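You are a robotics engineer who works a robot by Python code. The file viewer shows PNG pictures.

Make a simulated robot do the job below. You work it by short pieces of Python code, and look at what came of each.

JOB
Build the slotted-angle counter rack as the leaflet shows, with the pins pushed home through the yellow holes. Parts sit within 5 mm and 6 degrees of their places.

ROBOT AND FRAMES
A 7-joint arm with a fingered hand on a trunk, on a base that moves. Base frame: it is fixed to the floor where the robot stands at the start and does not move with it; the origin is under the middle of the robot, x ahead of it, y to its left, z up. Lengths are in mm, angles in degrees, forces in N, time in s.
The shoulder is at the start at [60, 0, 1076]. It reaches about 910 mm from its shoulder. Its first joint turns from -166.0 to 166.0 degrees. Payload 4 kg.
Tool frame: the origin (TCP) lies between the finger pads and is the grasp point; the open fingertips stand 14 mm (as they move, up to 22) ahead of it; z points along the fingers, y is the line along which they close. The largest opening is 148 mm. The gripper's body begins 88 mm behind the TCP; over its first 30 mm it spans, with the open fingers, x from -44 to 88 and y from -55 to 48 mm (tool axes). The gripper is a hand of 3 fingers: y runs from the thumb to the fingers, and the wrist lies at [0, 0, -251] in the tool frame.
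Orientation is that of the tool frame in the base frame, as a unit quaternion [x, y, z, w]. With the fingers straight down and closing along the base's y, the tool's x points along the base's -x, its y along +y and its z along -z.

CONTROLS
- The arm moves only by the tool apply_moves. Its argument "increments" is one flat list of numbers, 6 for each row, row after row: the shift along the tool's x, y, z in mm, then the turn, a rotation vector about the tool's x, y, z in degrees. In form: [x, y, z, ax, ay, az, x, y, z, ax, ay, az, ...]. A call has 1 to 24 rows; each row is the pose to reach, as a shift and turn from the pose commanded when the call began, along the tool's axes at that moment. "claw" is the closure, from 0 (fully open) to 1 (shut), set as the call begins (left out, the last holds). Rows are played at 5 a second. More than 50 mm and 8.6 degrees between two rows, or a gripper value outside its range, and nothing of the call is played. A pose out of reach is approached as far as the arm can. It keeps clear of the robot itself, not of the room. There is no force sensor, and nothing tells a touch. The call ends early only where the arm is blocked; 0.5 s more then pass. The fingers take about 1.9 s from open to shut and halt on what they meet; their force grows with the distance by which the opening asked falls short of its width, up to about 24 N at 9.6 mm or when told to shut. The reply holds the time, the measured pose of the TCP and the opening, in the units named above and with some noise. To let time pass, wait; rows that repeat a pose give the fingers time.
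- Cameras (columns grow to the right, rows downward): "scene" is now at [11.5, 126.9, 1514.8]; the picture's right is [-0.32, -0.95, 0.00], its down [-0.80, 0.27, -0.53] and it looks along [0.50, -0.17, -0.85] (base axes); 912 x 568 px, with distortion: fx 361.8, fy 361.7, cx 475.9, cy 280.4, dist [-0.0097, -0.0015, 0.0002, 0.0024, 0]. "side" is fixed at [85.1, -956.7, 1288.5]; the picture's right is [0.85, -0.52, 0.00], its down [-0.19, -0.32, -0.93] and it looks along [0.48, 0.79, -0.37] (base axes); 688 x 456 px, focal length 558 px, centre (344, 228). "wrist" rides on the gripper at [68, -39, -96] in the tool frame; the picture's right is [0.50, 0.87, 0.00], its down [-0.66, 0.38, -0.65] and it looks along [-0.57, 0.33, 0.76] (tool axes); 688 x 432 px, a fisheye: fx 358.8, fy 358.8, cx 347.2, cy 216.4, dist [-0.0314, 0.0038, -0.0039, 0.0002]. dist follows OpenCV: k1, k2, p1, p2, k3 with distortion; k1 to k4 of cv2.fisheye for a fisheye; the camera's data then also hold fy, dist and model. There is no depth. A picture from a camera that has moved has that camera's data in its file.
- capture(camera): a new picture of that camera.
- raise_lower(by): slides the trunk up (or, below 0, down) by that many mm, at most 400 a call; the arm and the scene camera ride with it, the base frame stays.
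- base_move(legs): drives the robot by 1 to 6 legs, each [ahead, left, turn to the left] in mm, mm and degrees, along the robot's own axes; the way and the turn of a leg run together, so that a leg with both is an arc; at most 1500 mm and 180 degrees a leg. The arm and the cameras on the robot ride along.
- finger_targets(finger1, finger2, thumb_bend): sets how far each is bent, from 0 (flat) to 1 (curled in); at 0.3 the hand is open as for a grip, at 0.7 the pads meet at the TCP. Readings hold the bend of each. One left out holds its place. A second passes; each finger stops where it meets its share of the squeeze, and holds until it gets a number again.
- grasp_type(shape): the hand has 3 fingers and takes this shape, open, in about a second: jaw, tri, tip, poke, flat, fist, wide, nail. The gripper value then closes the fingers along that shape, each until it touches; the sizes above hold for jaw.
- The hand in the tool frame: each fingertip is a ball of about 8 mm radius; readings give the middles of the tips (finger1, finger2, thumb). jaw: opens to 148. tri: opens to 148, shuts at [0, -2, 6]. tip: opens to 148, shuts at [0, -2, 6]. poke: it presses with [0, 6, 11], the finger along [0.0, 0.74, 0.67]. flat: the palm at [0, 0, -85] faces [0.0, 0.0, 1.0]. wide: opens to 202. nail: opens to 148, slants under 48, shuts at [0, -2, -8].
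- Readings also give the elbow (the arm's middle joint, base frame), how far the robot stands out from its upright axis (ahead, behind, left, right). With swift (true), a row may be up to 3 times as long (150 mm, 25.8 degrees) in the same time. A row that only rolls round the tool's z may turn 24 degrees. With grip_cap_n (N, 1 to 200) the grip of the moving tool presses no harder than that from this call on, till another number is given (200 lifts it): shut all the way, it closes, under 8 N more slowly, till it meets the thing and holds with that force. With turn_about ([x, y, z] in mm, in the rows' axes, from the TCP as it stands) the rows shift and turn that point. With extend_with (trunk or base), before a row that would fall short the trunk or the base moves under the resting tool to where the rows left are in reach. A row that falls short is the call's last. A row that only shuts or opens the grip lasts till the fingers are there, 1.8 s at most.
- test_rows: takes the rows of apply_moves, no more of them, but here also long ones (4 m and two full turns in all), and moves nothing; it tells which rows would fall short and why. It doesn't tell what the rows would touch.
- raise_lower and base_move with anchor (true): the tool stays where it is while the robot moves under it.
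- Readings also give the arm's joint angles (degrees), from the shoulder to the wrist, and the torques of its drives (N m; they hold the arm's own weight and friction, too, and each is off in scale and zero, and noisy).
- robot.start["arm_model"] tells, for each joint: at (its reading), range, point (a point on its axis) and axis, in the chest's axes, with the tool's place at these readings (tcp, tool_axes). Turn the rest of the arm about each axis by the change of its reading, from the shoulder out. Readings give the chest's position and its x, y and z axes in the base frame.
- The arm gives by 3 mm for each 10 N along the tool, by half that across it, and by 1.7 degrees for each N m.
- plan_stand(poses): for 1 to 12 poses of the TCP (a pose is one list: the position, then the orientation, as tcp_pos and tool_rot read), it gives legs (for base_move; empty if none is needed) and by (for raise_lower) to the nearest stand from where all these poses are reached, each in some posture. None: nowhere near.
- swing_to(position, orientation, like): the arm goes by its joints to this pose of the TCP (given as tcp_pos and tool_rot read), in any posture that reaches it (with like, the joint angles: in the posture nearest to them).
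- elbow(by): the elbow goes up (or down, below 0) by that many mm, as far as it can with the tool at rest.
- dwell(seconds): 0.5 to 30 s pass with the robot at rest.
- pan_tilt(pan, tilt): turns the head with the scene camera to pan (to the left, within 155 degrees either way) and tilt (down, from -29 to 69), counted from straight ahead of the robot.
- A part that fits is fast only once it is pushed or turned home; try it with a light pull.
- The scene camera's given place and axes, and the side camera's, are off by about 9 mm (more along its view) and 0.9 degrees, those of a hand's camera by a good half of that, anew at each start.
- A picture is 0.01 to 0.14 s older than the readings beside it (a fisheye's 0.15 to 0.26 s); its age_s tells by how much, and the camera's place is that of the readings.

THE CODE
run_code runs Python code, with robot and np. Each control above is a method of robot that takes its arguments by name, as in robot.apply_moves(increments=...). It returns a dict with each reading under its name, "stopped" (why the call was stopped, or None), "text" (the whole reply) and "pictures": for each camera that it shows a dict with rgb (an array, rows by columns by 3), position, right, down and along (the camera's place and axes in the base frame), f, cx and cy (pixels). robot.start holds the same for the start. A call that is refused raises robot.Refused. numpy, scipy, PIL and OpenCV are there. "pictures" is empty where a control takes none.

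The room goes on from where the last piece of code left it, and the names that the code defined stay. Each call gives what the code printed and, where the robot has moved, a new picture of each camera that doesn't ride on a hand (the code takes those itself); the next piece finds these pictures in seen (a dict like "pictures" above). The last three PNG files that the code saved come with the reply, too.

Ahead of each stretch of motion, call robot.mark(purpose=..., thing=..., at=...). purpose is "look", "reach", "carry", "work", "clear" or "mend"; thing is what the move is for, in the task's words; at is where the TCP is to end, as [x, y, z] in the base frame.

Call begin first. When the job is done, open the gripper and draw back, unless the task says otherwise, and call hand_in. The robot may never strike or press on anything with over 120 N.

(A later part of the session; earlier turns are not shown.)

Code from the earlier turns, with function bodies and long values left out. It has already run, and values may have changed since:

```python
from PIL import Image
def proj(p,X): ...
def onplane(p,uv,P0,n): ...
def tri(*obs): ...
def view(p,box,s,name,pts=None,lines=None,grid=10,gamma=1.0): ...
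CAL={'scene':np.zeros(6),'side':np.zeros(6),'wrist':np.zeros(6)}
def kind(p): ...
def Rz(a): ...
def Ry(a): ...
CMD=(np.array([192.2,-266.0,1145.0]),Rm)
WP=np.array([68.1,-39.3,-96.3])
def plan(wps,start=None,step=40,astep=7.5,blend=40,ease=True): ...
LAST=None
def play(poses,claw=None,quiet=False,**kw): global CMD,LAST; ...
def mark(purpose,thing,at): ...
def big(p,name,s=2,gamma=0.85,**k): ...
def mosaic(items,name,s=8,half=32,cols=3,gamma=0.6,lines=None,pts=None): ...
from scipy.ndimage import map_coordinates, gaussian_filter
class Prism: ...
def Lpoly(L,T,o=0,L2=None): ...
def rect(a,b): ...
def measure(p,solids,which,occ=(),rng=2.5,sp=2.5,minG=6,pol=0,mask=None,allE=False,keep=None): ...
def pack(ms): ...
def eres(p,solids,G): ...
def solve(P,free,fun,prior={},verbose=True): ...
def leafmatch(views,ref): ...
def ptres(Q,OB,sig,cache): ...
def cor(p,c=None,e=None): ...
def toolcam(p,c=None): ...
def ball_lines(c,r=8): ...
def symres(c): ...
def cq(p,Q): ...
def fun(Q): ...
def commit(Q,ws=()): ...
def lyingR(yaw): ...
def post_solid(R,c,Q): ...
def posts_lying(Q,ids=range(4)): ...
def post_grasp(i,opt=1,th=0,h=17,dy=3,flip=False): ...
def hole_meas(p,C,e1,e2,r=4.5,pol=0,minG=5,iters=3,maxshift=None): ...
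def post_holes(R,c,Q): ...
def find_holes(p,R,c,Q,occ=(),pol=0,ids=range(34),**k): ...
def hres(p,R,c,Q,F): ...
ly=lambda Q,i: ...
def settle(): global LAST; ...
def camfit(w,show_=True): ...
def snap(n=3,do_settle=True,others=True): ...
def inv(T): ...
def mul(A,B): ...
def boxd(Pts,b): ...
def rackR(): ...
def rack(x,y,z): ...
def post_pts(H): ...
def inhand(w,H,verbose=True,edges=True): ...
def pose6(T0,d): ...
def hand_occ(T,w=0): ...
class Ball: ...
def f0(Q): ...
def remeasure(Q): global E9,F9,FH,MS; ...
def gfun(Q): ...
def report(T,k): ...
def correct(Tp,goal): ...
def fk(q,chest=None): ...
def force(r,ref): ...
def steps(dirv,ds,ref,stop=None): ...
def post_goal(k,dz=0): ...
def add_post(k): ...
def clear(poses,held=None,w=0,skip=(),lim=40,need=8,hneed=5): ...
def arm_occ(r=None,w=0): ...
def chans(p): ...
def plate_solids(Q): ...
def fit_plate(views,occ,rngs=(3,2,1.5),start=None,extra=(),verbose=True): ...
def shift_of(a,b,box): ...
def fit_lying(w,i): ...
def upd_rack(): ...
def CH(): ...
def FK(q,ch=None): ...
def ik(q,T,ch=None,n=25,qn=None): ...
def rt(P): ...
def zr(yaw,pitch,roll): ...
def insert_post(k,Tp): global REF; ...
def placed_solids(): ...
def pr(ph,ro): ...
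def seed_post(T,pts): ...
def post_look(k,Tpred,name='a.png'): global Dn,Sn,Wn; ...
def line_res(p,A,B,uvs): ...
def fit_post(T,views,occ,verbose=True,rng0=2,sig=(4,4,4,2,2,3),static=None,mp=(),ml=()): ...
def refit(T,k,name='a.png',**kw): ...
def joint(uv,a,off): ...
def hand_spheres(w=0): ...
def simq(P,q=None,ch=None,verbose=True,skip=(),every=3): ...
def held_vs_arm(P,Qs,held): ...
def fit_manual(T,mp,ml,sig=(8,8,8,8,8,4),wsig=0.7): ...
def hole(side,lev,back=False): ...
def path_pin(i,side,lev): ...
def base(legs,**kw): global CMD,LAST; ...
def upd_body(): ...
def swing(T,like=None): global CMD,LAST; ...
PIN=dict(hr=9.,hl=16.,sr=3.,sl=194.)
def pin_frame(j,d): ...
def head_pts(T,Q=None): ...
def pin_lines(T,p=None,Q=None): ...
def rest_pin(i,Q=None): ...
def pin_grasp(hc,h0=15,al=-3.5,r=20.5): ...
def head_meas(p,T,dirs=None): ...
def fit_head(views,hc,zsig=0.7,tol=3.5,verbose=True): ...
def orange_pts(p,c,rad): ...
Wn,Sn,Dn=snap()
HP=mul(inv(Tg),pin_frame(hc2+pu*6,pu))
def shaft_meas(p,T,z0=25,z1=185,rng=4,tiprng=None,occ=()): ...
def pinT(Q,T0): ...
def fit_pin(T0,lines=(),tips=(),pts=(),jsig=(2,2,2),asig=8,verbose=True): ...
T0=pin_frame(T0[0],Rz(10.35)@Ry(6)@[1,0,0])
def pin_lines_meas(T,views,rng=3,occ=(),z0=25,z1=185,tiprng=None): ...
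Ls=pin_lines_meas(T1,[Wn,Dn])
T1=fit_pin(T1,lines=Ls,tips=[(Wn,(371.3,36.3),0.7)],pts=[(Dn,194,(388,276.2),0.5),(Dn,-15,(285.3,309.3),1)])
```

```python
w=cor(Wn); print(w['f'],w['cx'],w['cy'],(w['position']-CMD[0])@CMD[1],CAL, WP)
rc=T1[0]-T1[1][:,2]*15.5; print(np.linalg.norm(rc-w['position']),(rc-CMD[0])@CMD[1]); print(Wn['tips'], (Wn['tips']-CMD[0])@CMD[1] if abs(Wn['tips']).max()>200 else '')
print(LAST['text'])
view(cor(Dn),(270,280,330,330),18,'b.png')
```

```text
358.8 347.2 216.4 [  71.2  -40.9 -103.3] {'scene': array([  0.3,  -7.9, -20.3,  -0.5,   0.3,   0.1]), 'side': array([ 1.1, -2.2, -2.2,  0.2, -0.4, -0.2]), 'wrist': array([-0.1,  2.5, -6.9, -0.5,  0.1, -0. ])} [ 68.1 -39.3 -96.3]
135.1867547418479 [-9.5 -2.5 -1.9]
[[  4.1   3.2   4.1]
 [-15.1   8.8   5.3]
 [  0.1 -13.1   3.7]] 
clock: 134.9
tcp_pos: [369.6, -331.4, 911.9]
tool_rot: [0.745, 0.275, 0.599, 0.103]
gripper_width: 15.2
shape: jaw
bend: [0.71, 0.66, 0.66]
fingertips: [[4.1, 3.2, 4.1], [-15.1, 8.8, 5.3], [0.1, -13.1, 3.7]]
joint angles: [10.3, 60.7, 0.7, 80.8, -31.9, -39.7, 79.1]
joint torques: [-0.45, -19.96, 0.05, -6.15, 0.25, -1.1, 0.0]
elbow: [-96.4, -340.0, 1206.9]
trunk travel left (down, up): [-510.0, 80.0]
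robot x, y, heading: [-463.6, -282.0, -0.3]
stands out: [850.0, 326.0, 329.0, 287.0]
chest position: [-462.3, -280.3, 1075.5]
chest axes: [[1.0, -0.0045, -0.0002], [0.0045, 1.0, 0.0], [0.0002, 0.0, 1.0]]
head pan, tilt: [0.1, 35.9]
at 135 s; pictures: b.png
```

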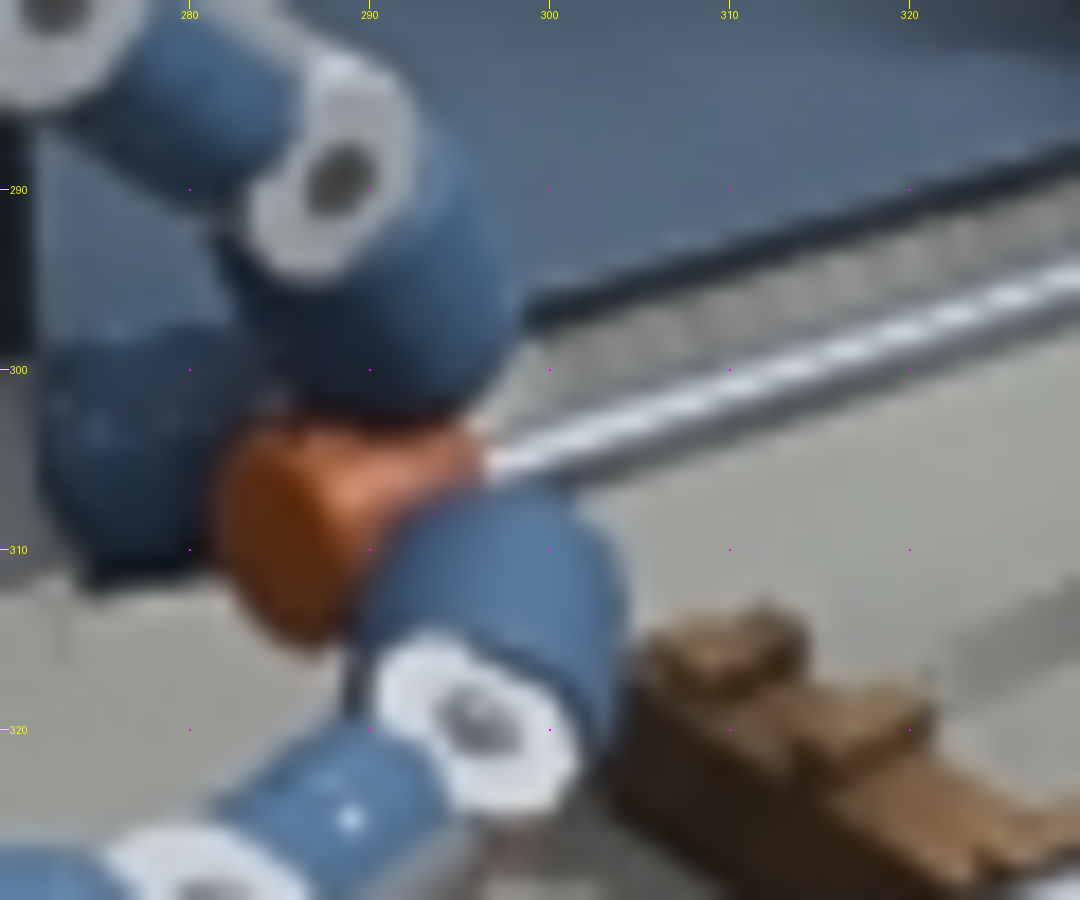

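```python
np.set_printoptions(precision=1,suppress=True)
Ls[1]=(Dn,np.array([[305,303.0],[384.1,277.4]]),0.4)
T1=fit_pin(T1,lines=Ls,tips=[(Wn,(371.3,36.3),0.7)],pts=[(Dn,194,(388,276.2),0.5),(Dn,-15,(285.3,309.3),0.7)])
HP=mul(inv(CMD),T1)
def dang(d): return np.round([np.degrees(np.arctan2(d[1],d[0])),np.degrees(np.arcsin(d[2]/np.linalg.norm(d)))],2).tolist()
print(dang(T1[1][:,2]),HP[0])
def aim(tip,d,HPx=None,R0=None):
    "tool pose that puts the pin's tip at tip, pointing along d"
    H=HPx or HP; R0=CMD[1] if R0 is None else R0; d0=R0@H[1][:,2]; y0,p0=[np.degrees(np.arctan2(d0[1],d0[0])),np.degrees(np.arcsin(d0[2]))]; d=np.array(d,float)/np.linalg.norm(d); y1,p1=[np.degrees(np.arctan2(d[1],d[0])),np.degrees(np.arcsin(d[2]))]
    R=Rz(y1)@Ry(p0-p1)@Rz(-y0)@R0
    return np.array(tip,float)-R@(H[0]+H[1][:,2]*PIN['sl']),R
def tip_of(T=None,H=None): T=T or CMD; H=H or HP; return T[0]+T[1]@(H[0]+H[1][:,2]*PIN['sl'])
def pin_pts(H=None): H=H or HP; return H[0]+np.outer(np.linspace(0,194,30),H[1][:,2])
ux=rackR()[:,0]; h=hole(-1,0); print(h,tip_of(),ux*100)
G=aim(h-ux*8,ux); print(G[0],dang(G[1][:,2]))
W1=aim([400,-275,915],Rz(6)@Ry(2)@[1,0,0]); W2=aim([325,-250,926],Rz(2)@[1,0,0]); W3=aim(h-ux*32,ux)
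P=plan([(*W1,60),(*W2,30),(*W3,15),G],step=28)
print(np.array([tip_of(T) for T in P]))
clear(P,held=pin_pts(),w=15,skip=('pins',),hneed=4); Qs=simq(P); rt(P)
```

```text
n 15 rms 0.32
   j [0.87, -0.96, -0.08] +- [0.38, 0.45, 0.74]
   a [-0.27, 0.3] +- [0.17, 0.19]
  res [0.0, -0.1, -0.1, -0.5, 0.4, -0.5, -0.5, 0.4, 0.3, 0.0]
[11.81, -5.37] [-5.7 -2.  13.1]
[ 360.3 -202.1  926.1] [ 568.8 -292.8  883.5] [100.    2.1   0. ]
[ 146.4 -205.2  934.3] [-0.23, -9.63]
[[ 556.4 -291.4  885.8]
 [ 531.5 -288.8  890.5]
 [ 506.6 -286.1  895.1]
 [ 481.6 -283.5  899.8]
 [ 456.6 -280.9  904.5]
 [ 431.6 -277.8  909.1]
 [ 407.  -273.7  913.4]
 [ 382.8 -268.4  917.4]
 [ 359.3 -261.4  921. ]
 [ 337.5 -251.7  924.2]
 [ 326.7 -231.6  926. ]
 [ 330.2 -207.3  926.1]
 [ 344.4 -202.4  926.1]
 [ 352.3 -202.2  926.1]]
14 rows; clearances {('table', 'hand'): (39, 0.0, 11), ('table', 'held'): (36, 0.0), ('tags', 'held'): (26, 0.0), ('postFR', 'held'): (7, 13.0), ('sFR', 'held'): (32, 12.5)}
0 [ 10  59   0  85 -29 -42  77] err 0.0 elbow [ -99. -335. 1217.]
3 [  7  51  -1 106 -19 -55  68] err 0.0 elbow [-122. -318. 1262.]
6 [  5  45   0 124 -11 -67  62] err 0.0 elbow [-141. -303. 1290.]
9 [  0  42   3 138   2 -81  58] err 0.0 elbow [-149. -278. 1300.]
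12 [ -7  43   9 135  14 -80  54] err 0.0 elbow [-148. -247. 1297.]
13 [ -6  43   8 134  14 -79  54] err 0.0 elbow [-147. -247. 1295.]
forearm clearance {} max q4 140
every row is in reach
at 135 s; pictures: scene, side
```

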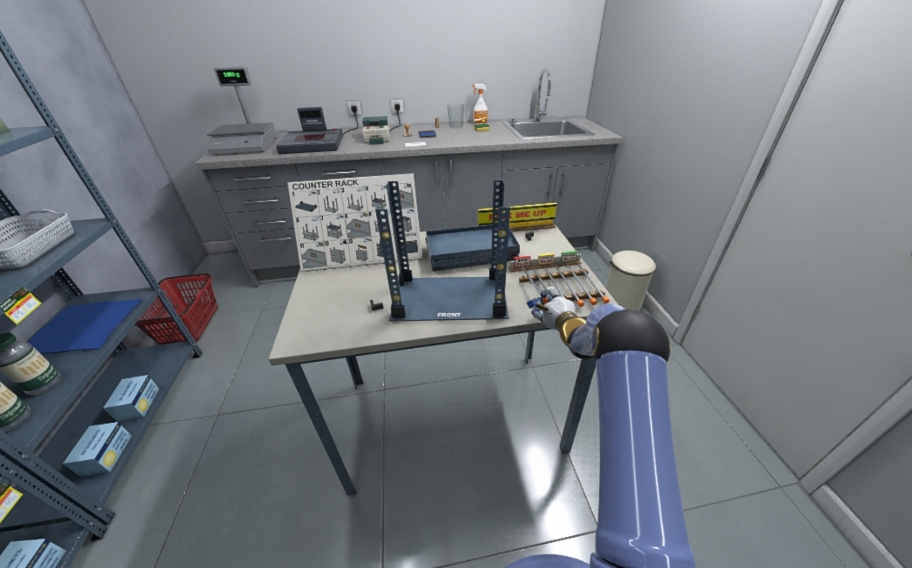

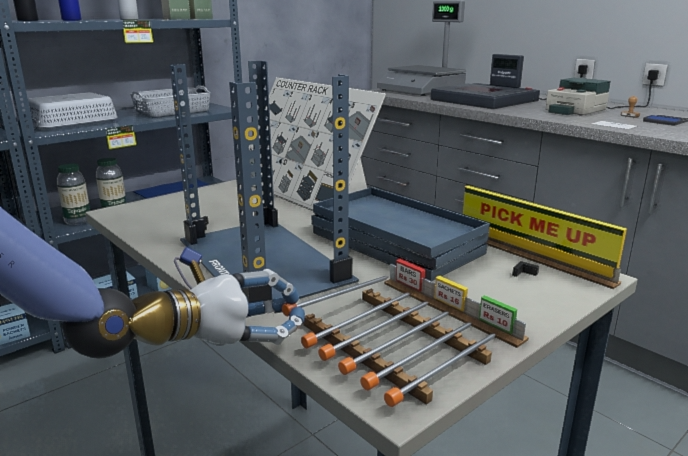

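```python
mark('carry','pin',G[0]); play(P)
Wn,Sn,Dn=snap(); print(Wn['tips'])
T=mul(CMD,HP)
big(cor(Wn),'a.png',s=2,lines=pin_lines(T,cor(Wn)))
view(cor(Dn),(120,220,380,330),5,'b.png',lines=pin_lines(T,cor(Dn)),pts=[hole(-1,0),hole(-1,0,True)])
```

```text
t 138.2 stopped None tcp [ 145.9 -204.3  934.3] err [-0.5  0.9  0. ] rot err [-0.2  0.   0.2] w 14.8 
  q [-6.5, 43.1, 8.6, 133.8, 13.7, -78.3, 53.3] tq [-0.04, -14.3, 0.22, -2.59, -0.25, -1.13, 0.06] 
  tips [[3.8, 2.9, 4.4], [-16.5, 8.8, 5.3], [0.1, -13.1, 3.7]] elbow [-148.4, -248.1, 1297.4] chest [-462.4, -280.2, 1075.2]
snap: cam-cmd [0.7 0.5 1. ] read-cmd [-0.6  0.8  0. ] rot [-0.21, 0.05, 0.12]
[[  4.3   2.8   5. ]
 [-16.7   7.3   5. ]
 [  0.1 -14.3   4.6]]
at 139 s; pictures: scene, side, a.png, b.png
```

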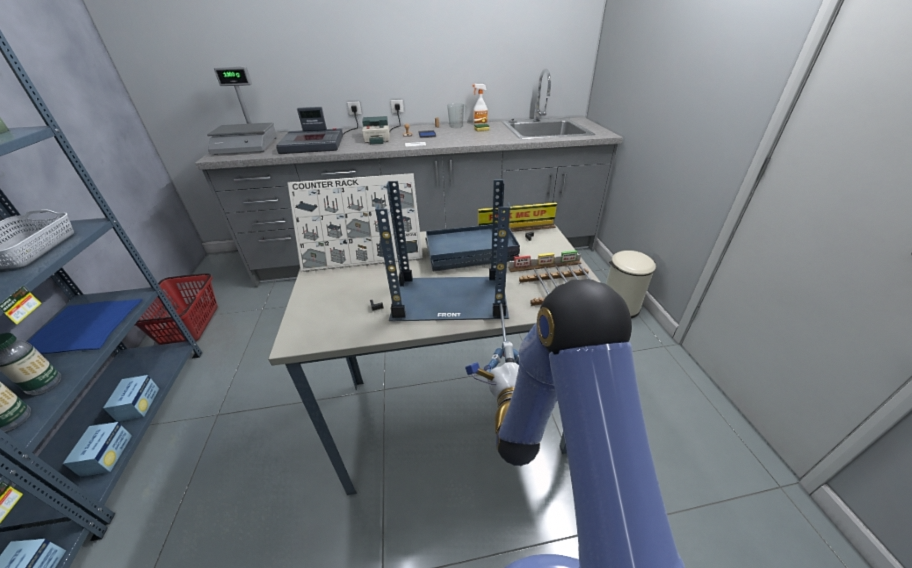

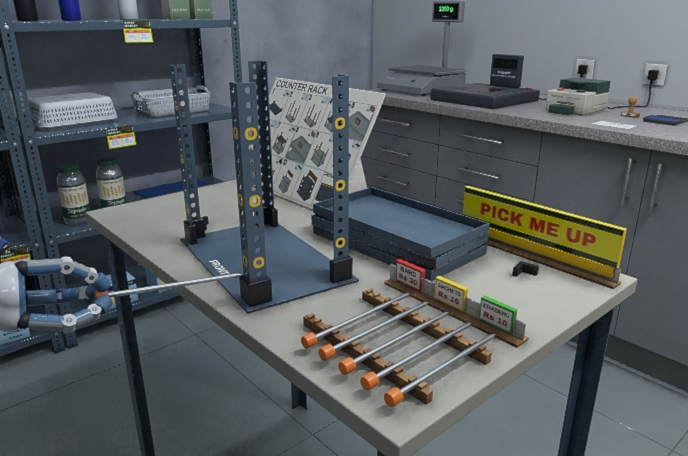

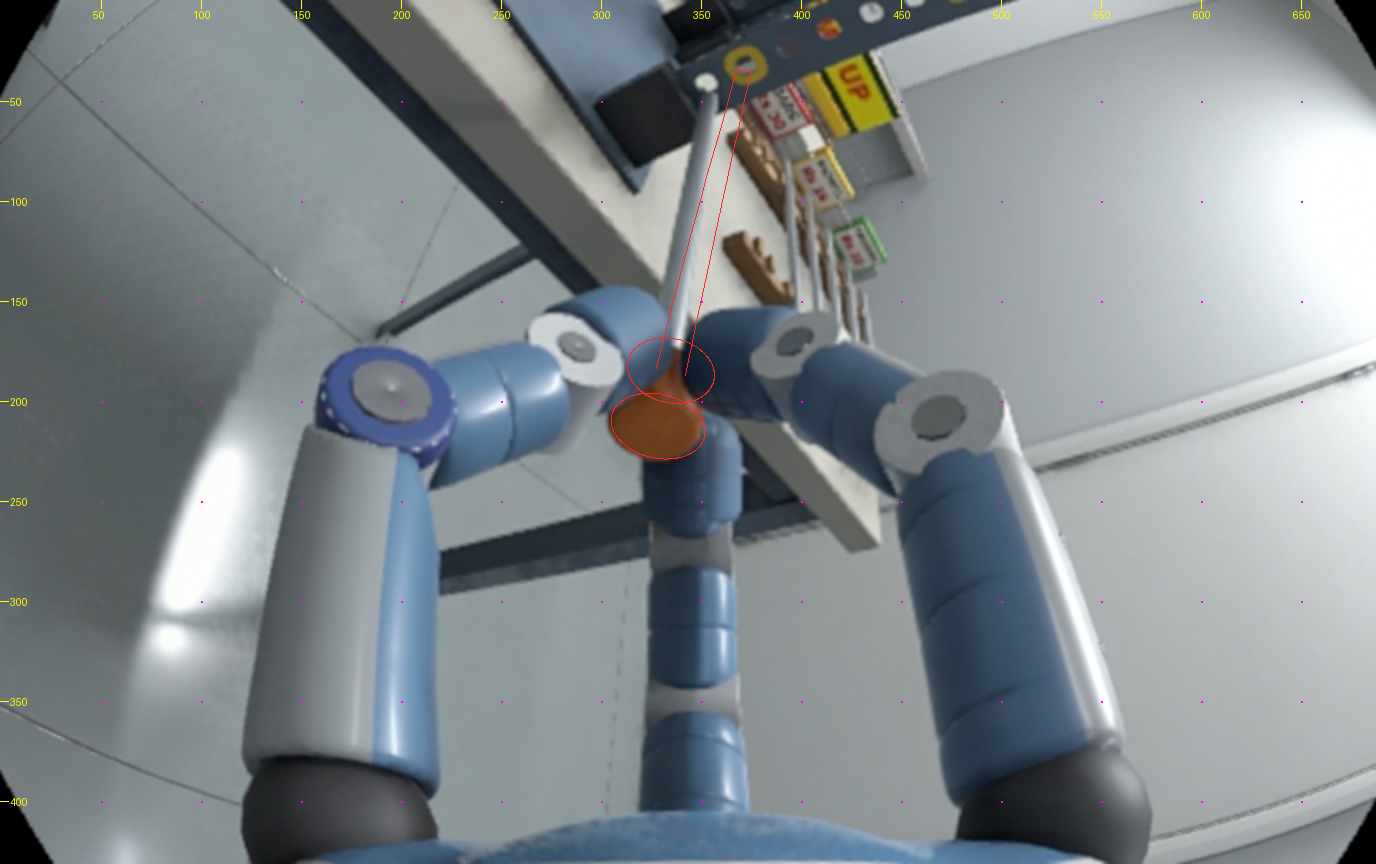

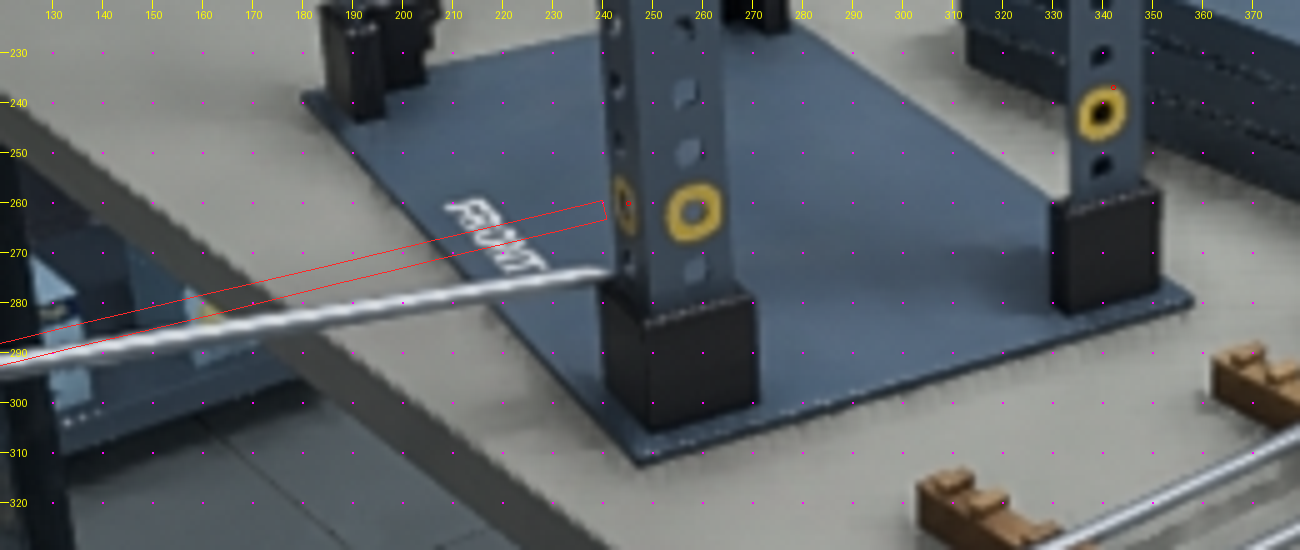

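```python
def fit_held(W,D,T,tipW=None,tipD=None,rng=3,tiprng=6,extra=(),verbose=True,z1=185,z0=28,occ=()):
    for it in range(2):
        Ls=pin_lines_meas(T,[W,D]+list(extra),rng=rng,tiprng=tiprng if it==0 else 2.5,z0=z0,z1=z1,occ=occ) if it or tipW is None else []
        hc=mul(W['cmd'],HP)[0]
        T=fit_pin(pin_frame(hc,T[1][:,2]),lines=Ls,tips=([(W,tipW,0.6)] if tipW else []),pts=([(D,194,tipD,0.5)] if tipD else []),jsig=(1,1,.7),verbose=verbose and it==1)
    print('pin junction',T[0],'dir',dang(T[1][:,2]),'tip',T[0]+T[1][:,2]*194,'in hand',mul(inv(W['cmd']),T)[0]); return T
mosaic([(cor(Wn),(362,42)),(cor(Dn),(243,268)),(cor(Dn),(105,298)),(cor(Sn),(500,305))],'a.png',s=12,half=24,cols=2,gamma=.7)
```

```text
at 139 s; pictures: a.png
```

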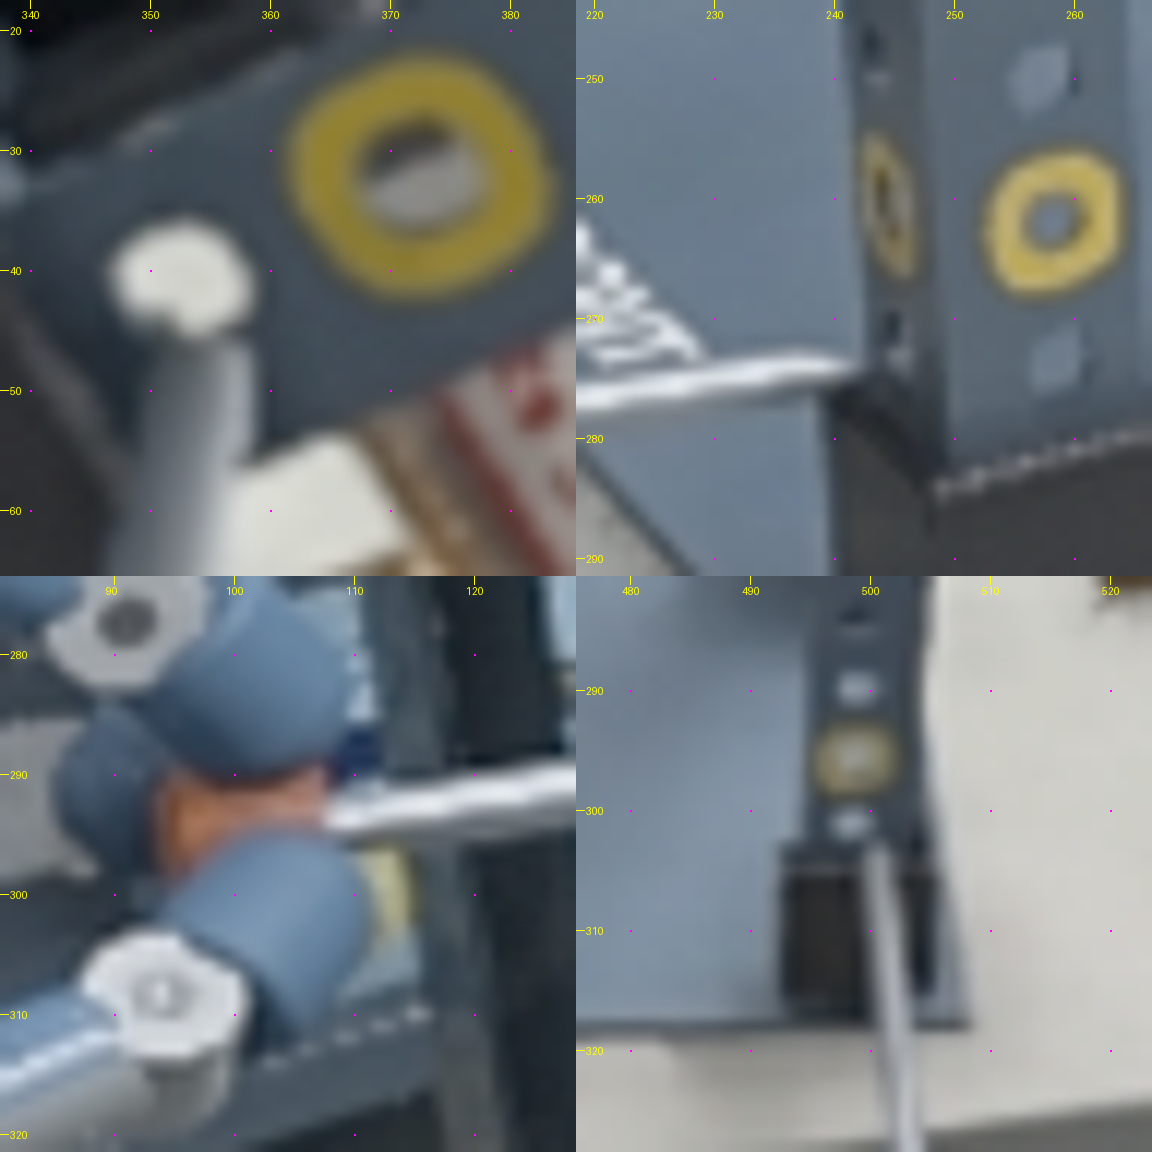

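```python
T=fit_held(Wn,Dn,mul(CMD,HP),tipW=(354.2,48.5),tipD=(242.5,274.5),extra=[Sn])
hW=onplane(cor(Wn),(372.4,32.3),rack(-90,0,0),ux); hS=onplane(cor(Sn),(498.7,295.8),rack(-90,0,0),ux); print(hW,hS,h)
print(tri((cor(Wn),(372.4,32.3)),(cor(Dn),(244.3,260.5))))
for p in (Wn,Dn,Sn): print(kind(p),proj(cor(p),rack(-90,-144.1,76)))
mosaic([(cor(Wn),(362,42)),(cor(Dn),(243,268)),(cor(Dn),(105,298)),(cor(Sn),(500,305))],'a.png',s=12,half=24,cols=2,gamma=.7,lines=[(T[0],T[0]+T[1][:,2]*194)])
```

```text
wrist (np.float64(2.3), np.float64(-0.2), np.float64(18.4), 40) [[335.0, 147.0], [354.0, 50.9]]
side (np.float64(-0.9), np.float64(1.3), np.float64(22.2), 40) [[130.2, 290.6], [236.4, 273.8]]
scene (np.float64(-1.3), np.float64(-1.5), np.float64(24.1), 40) [[504.9, 340.8], [500.7, 304.3]]
n 15 rms 1.24
   j [-1.72, -0.7, 0.48] +- [0.47, 0.64, 0.55]
   a [0.63, 0.19] +- [0.19, 0.24]
  res [-3.7, -0.1, -0.1, -1.9, 2.8, 1.8, 0.4, 0.4, -1.0, -1.9]
pin junction [ 158.6 -205.6  924.4] dir [-0.25, -5.09] tip [ 351.9 -206.4  907.2] in hand [-6.9 -3.5 13.7]
[[ 359.3 -202.1  926.4]] [[ 359.3 -202.5  925.2]] [ 360.3 -202.1  926.1]
(array([ 358.7, -202.1,  926.3]), [array([-0.1,  0.2]), array([ 0. , -0.1])])
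wrist [[372.1  32.4]]
side [[244.6 260.4]]
scene [[498.6 295.5]]
at 139 s; pictures: a.png
```

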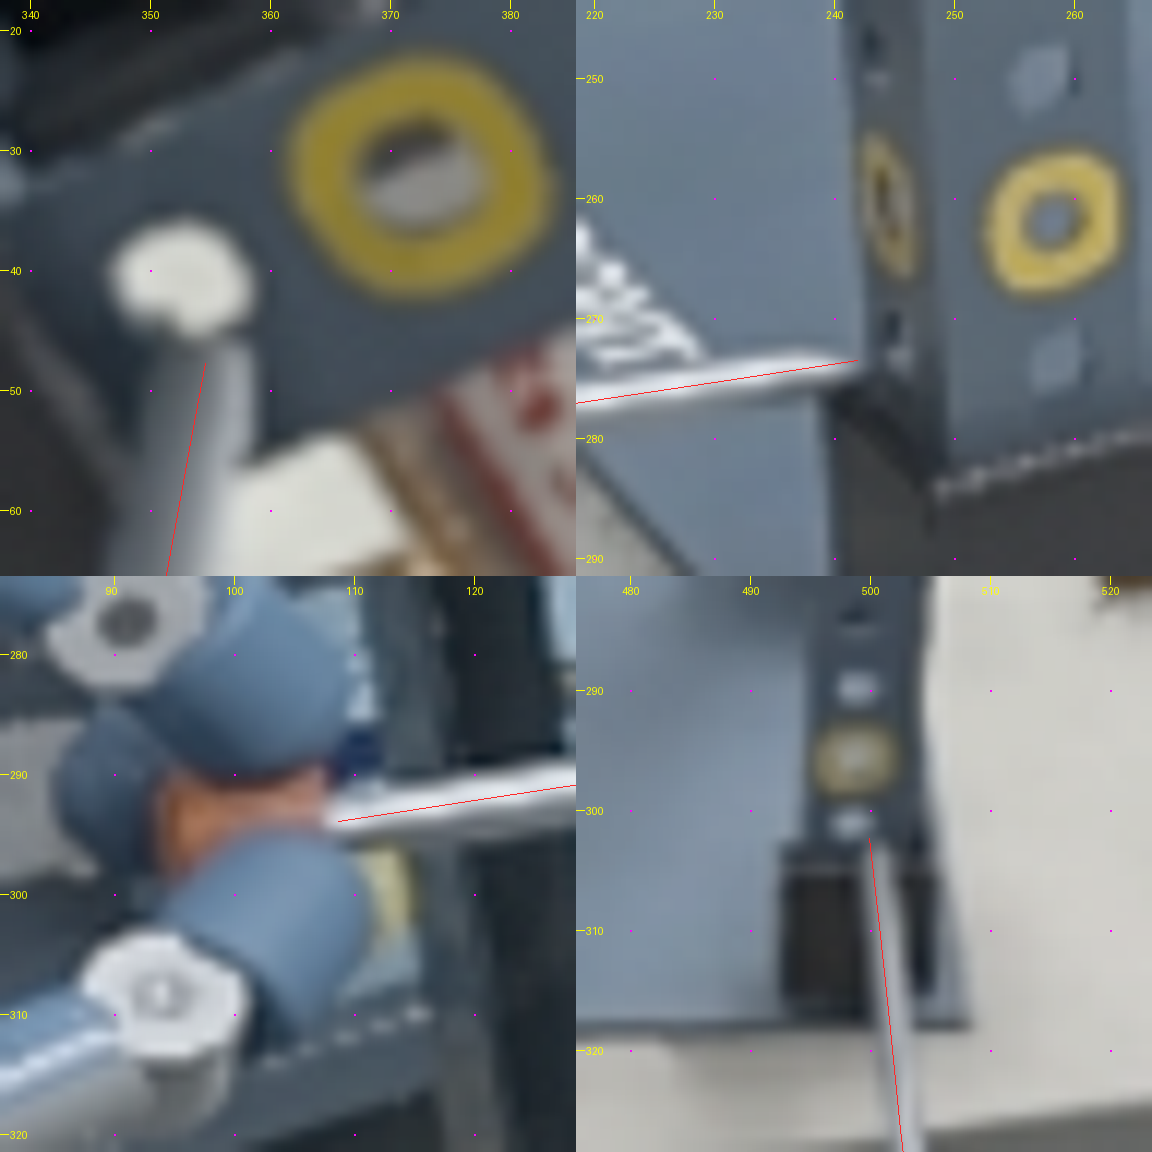

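```python
view(cor(Wn),(290,30,400,240),5.5,'a.png',lines=pin_lines(T,cor(Wn)))
view(cor(Sn),(470,285,530,375),12,'b.png',lines=pin_lines(T,cor(Sn)))
view(cor(Dn),(85,260,255,310),8,'c.png',lines=pin_lines(T,cor(Dn)))
```

```text
at 139 s; pictures: a.png, b.png, c.png
```

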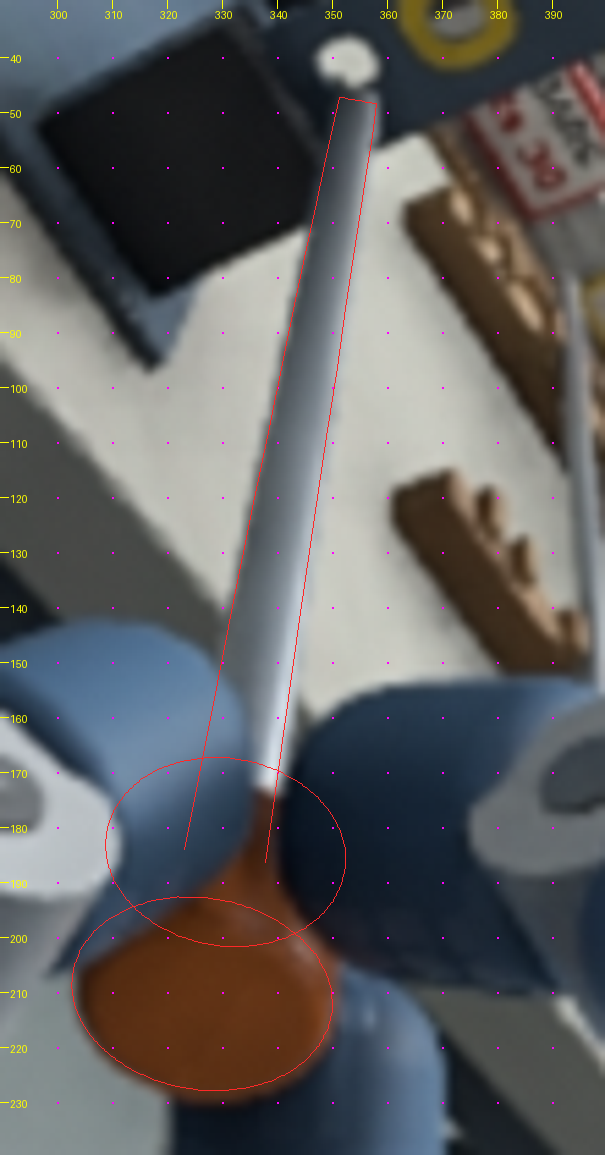

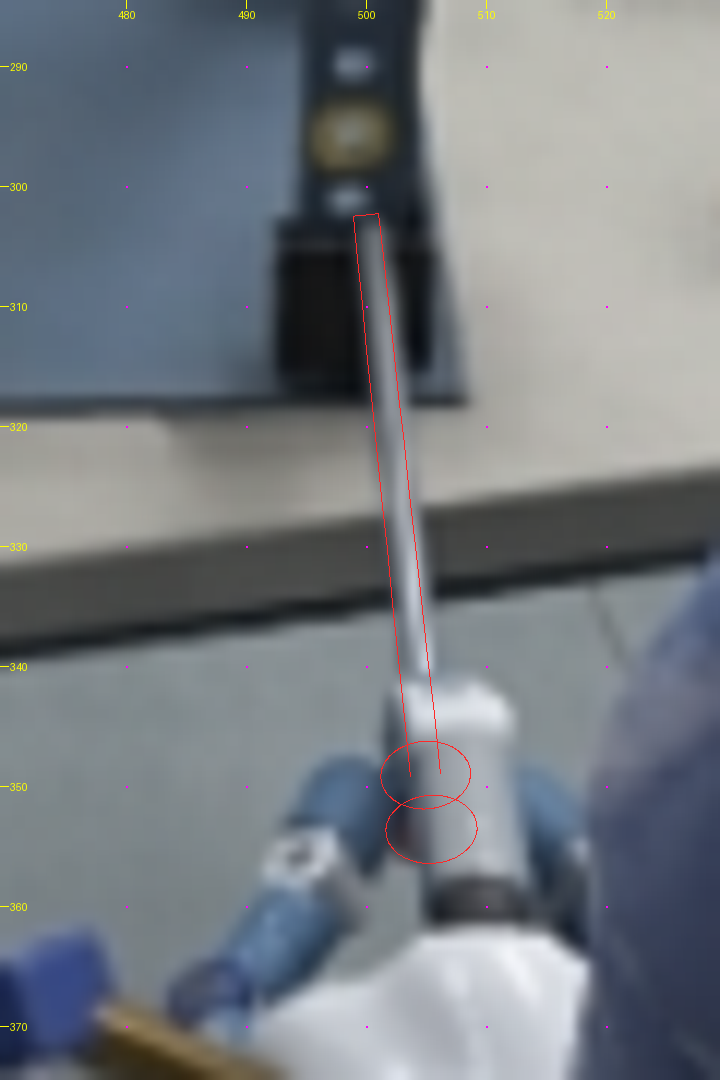

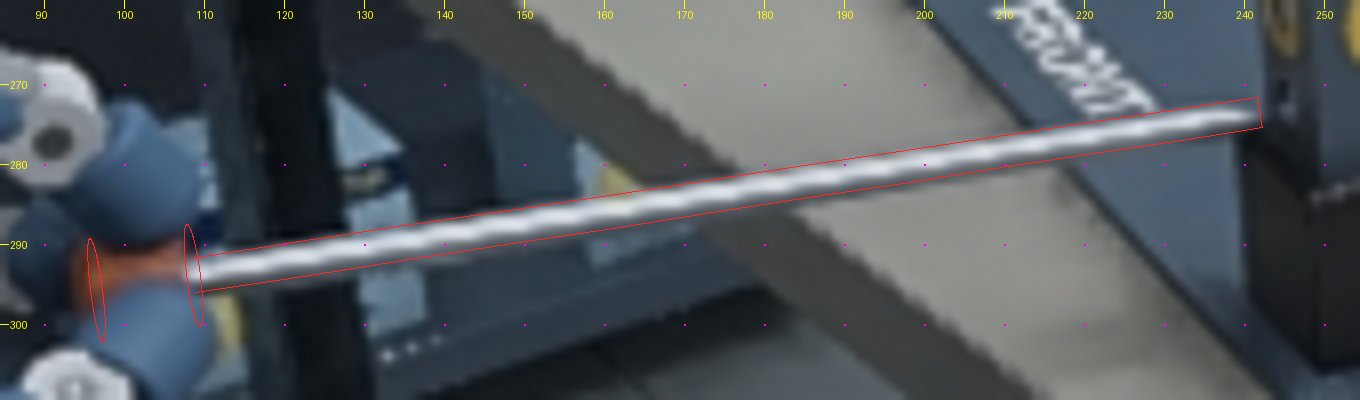

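```python
PIN['sl']=196.; PIN['sr']=3.4
def fit_held(W,D,T,tipW=None,tipD=None,rng=3,tiprng=6,extra=(),verbose=True,z1=185,z0=45,occ=(),headW=None,jsig=(1,1,1),seed=True):
    for it in range(2):
        Ls=pin_lines_meas(T,[W,D]+list(extra),rng=rng,tiprng=tiprng if it==0 else 2.5,z0=z0,z1=z1,occ=occ) if it or tipW is None else []
        hc=mul(W['cmd'],HP)[0]
        T=fit_pin(pin_frame(hc,T[1][:,2]),lines=Ls,tips=([(W,tipW,0.7)] if tipW else []),pts=([(D,PIN['sl'],tipD,0.5)] if tipD else [])+([(W,-15.5,headW,1.0)] if headW else []),jsig=jsig,verbose=verbose and it==1)
    print('pin junction',T[0],'dir',dang(T[1][:,2]),'tip',T[0]+T[1][:,2]*PIN['sl'],'in hand',mul(inv(W['cmd']),T)[0]); return T
HP=(HP[0]-HP[1][:,2]*1.2,HP[1])
T=fit_held(Wn,Dn,T,tipW=(354.2,48.5),tipD=(242.5,274.2),extra=[Sn],headW=(327,213.3))
HP=mul(inv(CMD),T)
hf=rack(-90,-144.1,76)
G=aim(hf-ux*5,ux); print(G[0],dang(G[1][:,2]))
P=plan([G],step=8,astep=1.5); print(len(P))
mark('carry','pin',G[0]); play(P)
Wn,Sn,Dn=snap(); print(Wn['tips'])
T=mul(CMD,HP)
def look_pin(T,c=None,name='a.png'):
    c=T[0]+T[1][:,2]*PIN['sl'] if c is None else c
    ims=[]
    for p,cc,half in ((Wn,c,20),(Dn,c,20),(Sn,c,20),(Wn,T[0]-T[1][:,2]*10,40)):
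        p=cor(p); u,v=proj(p,cc)[0].astype(int); view(p,(u-half,v-half,u+half,v+half),560/(2*half),'_t.bmp',gamma=.7,lines=pin_lines(T,p)); ims.append(Image.open('_t.bmp').copy())
    M=Image.new('RGB',(1120,1120))
    for i,I in enumerate(ims): M.paste(I,(i%2*560,i//2*560))
    M.save(name)
look_pin(T)
```

```text
wrist (np.float64(0.3), np.float64(-0.1), np.float64(17.5), 40) [[339.7, 131.3], [353.7, 51.5]]
side (np.float64(-1.3), np.float64(-0.8), np.float64(20.8), 40) [[141.7, 289.7], [235.7, 275.3]]
scene (np.float64(-1.9), np.float64(-1.8), np.float64(24.3), 40) [[504.5, 336.9], [500.9, 304.6]]
n 17 rms 0.84
   j [-1.68, -0.07, 0.72] +- [0.34, 0.41, 0.53]
   a [0.06, 0.07] +- [0.14, 0.19]
  res [-0.7, 0.0, 1.2, 0.2, 1.9, 1.4, -0.3, 1.6, 0.6, 0.0, -0.2, 0.5]
pin junction [ 157.7 -206.3  924.4] dir [-0.31, -5.35] tip [ 352.8 -207.3  906.1] in hand [-7.3 -3.  12.8]
[ 146.1 -205.5  934.9] [1.28, -4.28]
6
t 140.4 stopped None tcp [ 147.2 -205.8  934.3] err [ 1.1 -0.3 -0.6] rot err [ 0.1  0.2 -0.2] w 15.0 
  q [-6.4, 47.2, 7.5, 133.1, 10.5, -86.6, 54.8] tq [-0.37, -14.3, 0.4, -2.5, -0.14, -1.18, -0.01] 
  tips [[4.4, 2.9, 3.2], [-16.7, 7.3, 5.0], [0.1, -14.3, 4.6]] elbow [-134.7, -246.9, 1276.9] chest [-462.3, -280.2, 1075.2]
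snap: cam-cmd [-1.3 -0.6  0.1] read-cmd [ 1.  -0.2 -0.7] rot [0.14, 0.25, -0.28]
[[  5.    2.9   5.2]
 [-14.6   8.8   4.4]
 [  0.1 -14.3   4.6]]
at 141 s; pictures: scene, side, a.png
```

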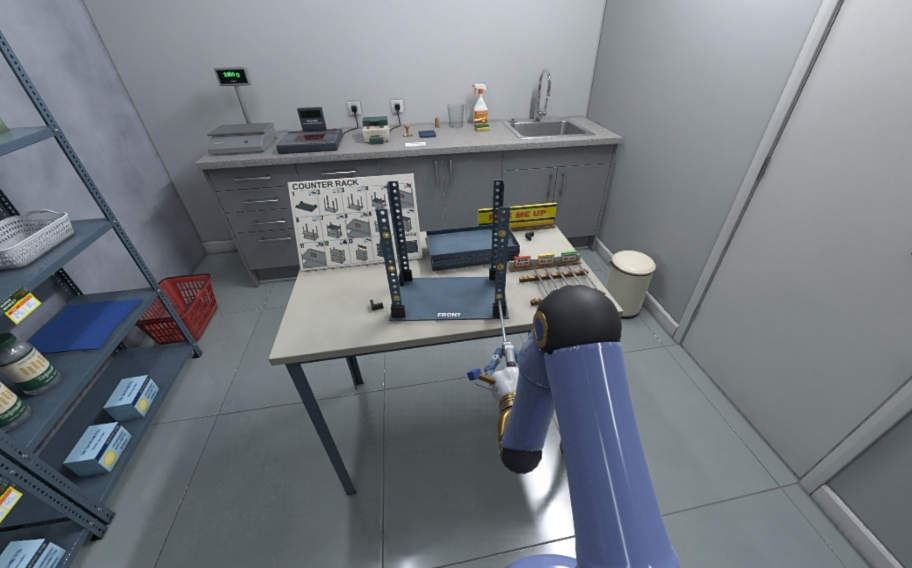

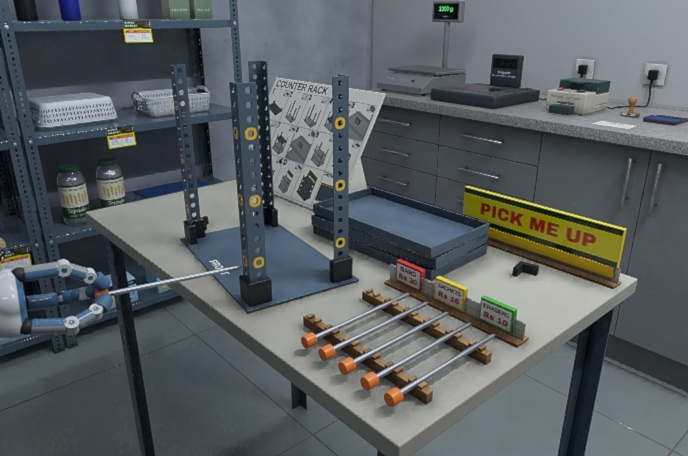

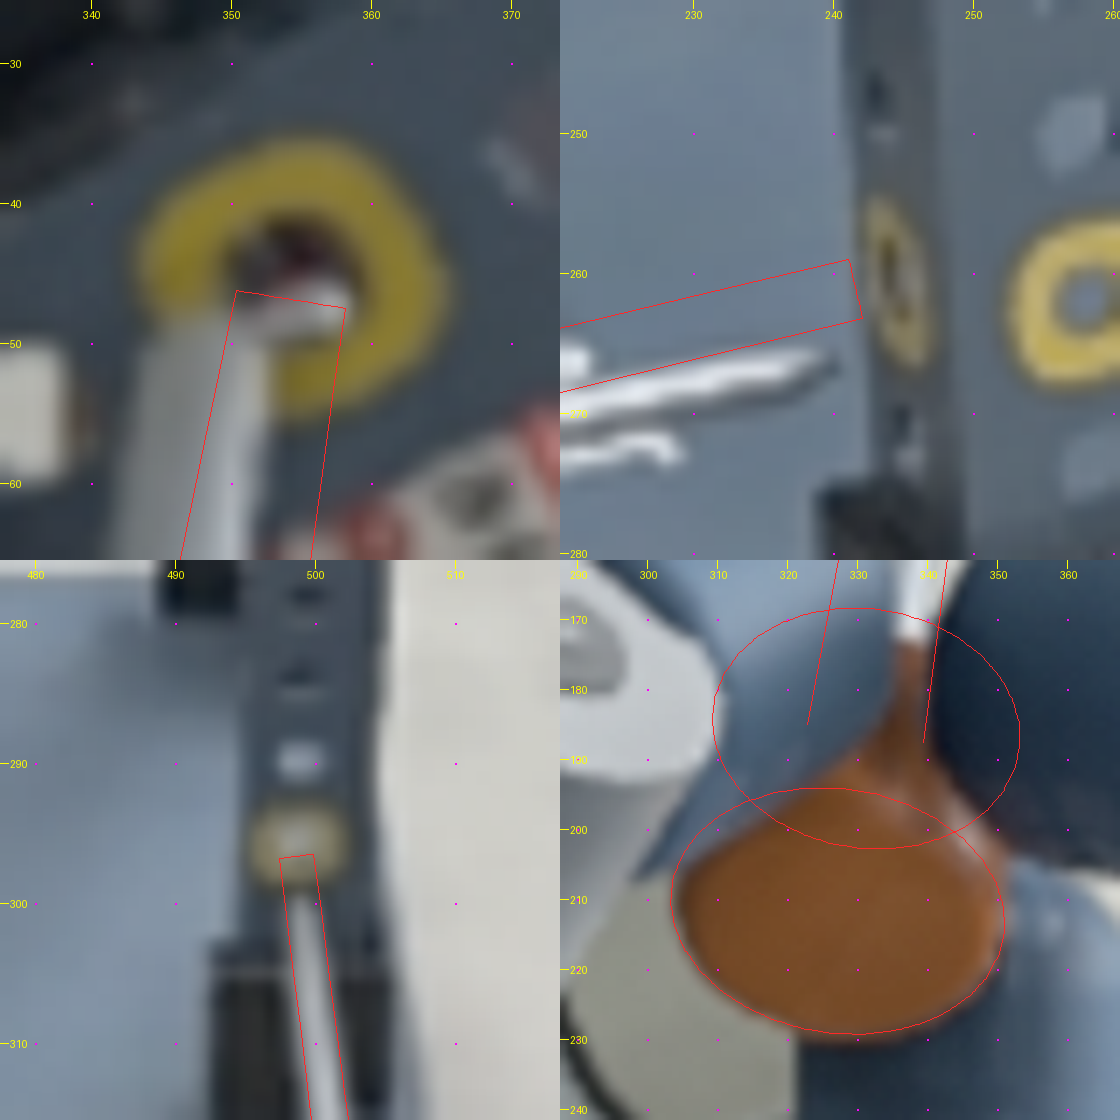

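```python
PIN['sl']=194.5
Wa,Sa,Da=Wn,Sn,Dn
Wn,Sn,Dn=snap(); print(Wn['tips'],LAST['clock'])
mosaic([(Wa,(352,48)),(Wn,(352,48)),(Da,(238,265)),(Dn,(238,265))],'a.png',s=14,half=20,cols=2,gamma=.7)
```

```text
snap: cam-cmd [-1.3 -0.6  0.1] read-cmd [ 1.  -0.3 -0.6] rot [0.14, 0.25, -0.28]
[[  3.6   2.6   4.6]
 [-14.6   8.8   4.4]
 [  0.1 -14.3   4.6]] 141.4
at 141 s; pictures: scene, side, a.png
```

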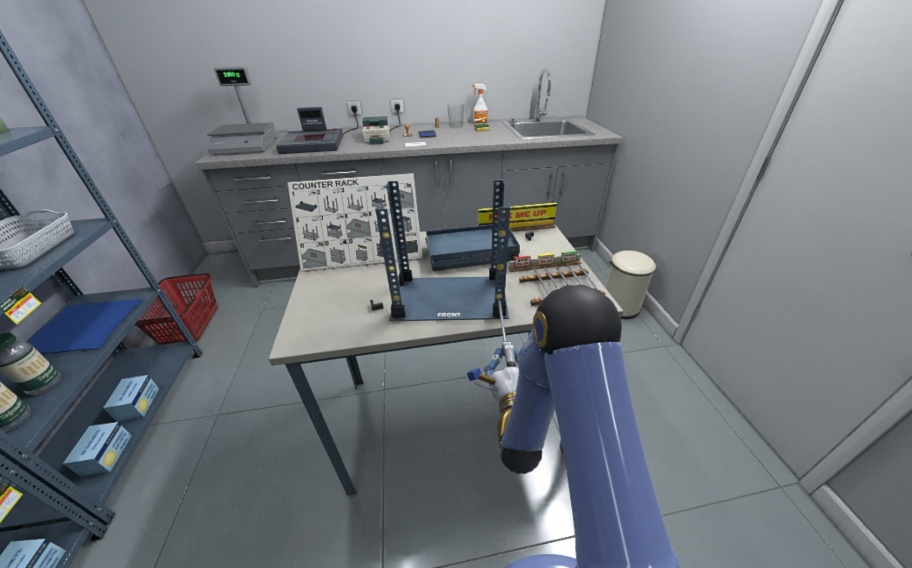

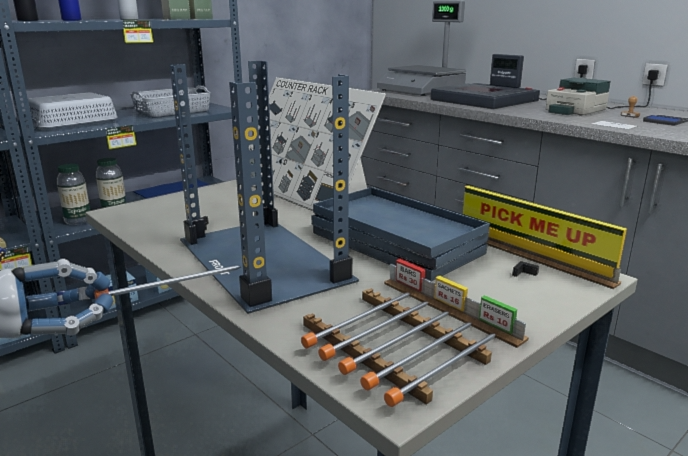

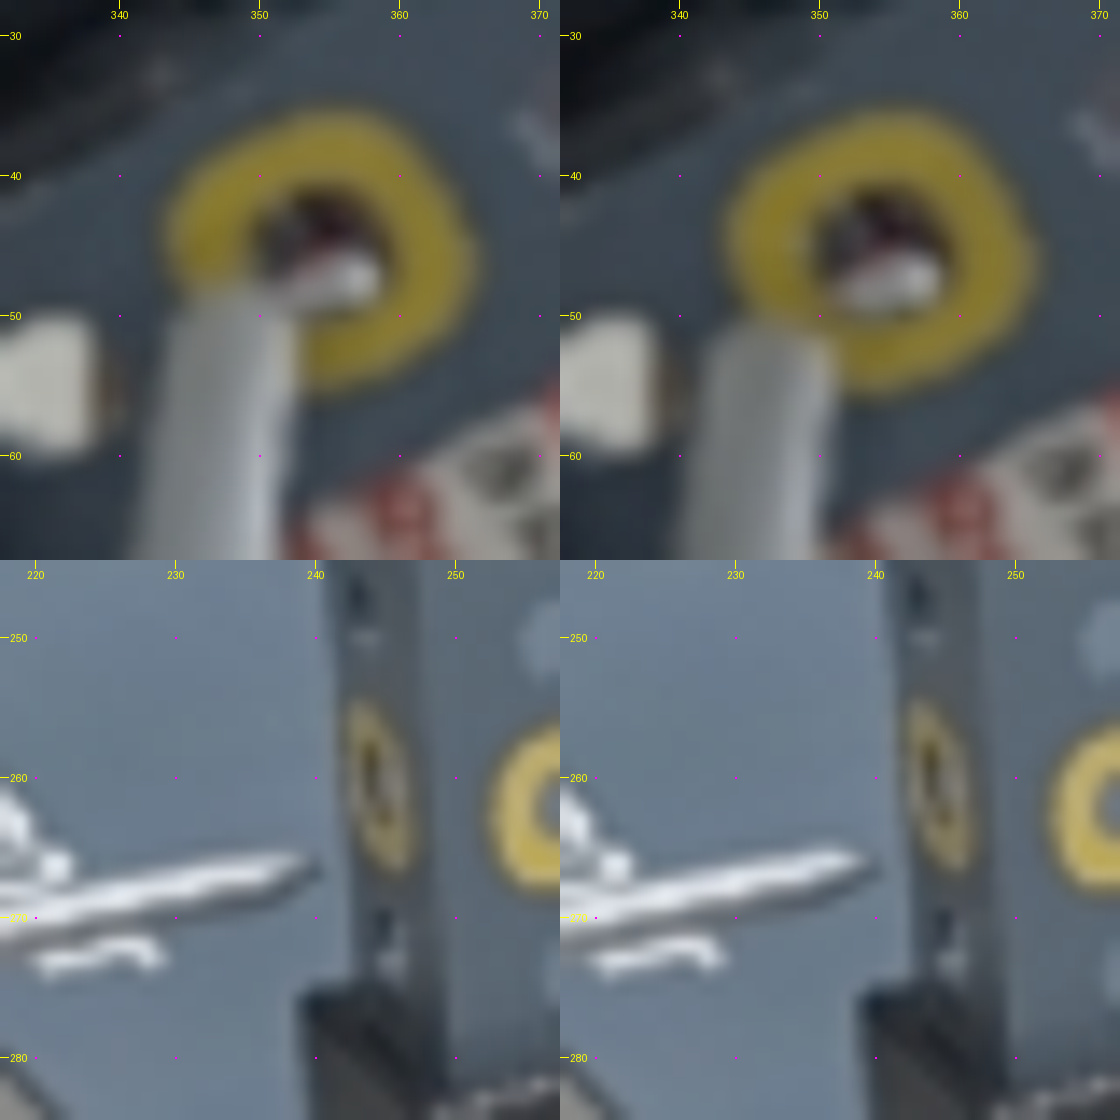

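```python
Wa,Sa,Da=Wn,Sn,Dn
Wn,Sn,Dn=snap(); print(Wn['tips'],LAST['clock'],[p.get('age_s') for p in (Wn,Sn,Dn)])
mosaic([(Wa,(352,48)),(Wn,(352,48)),(Da,(238,265)),(Dn,(238,265))],'a.png',s=14,half=20,cols=2,gamma=.7)
```

```text
snap: cam-cmd [-1.3 -0.6  0.1] read-cmd [ 1.  -0.3 -0.6] rot [0.14, 0.25, -0.28]
[[  4.8   2.8   5.1]
 [-14.6   8.8   4.4]
 [ -0.5 -14.    4.2]] 141.9 [0.228, 0.05, 0.022]
at 142 s; pictures: scene, side, a.png
```

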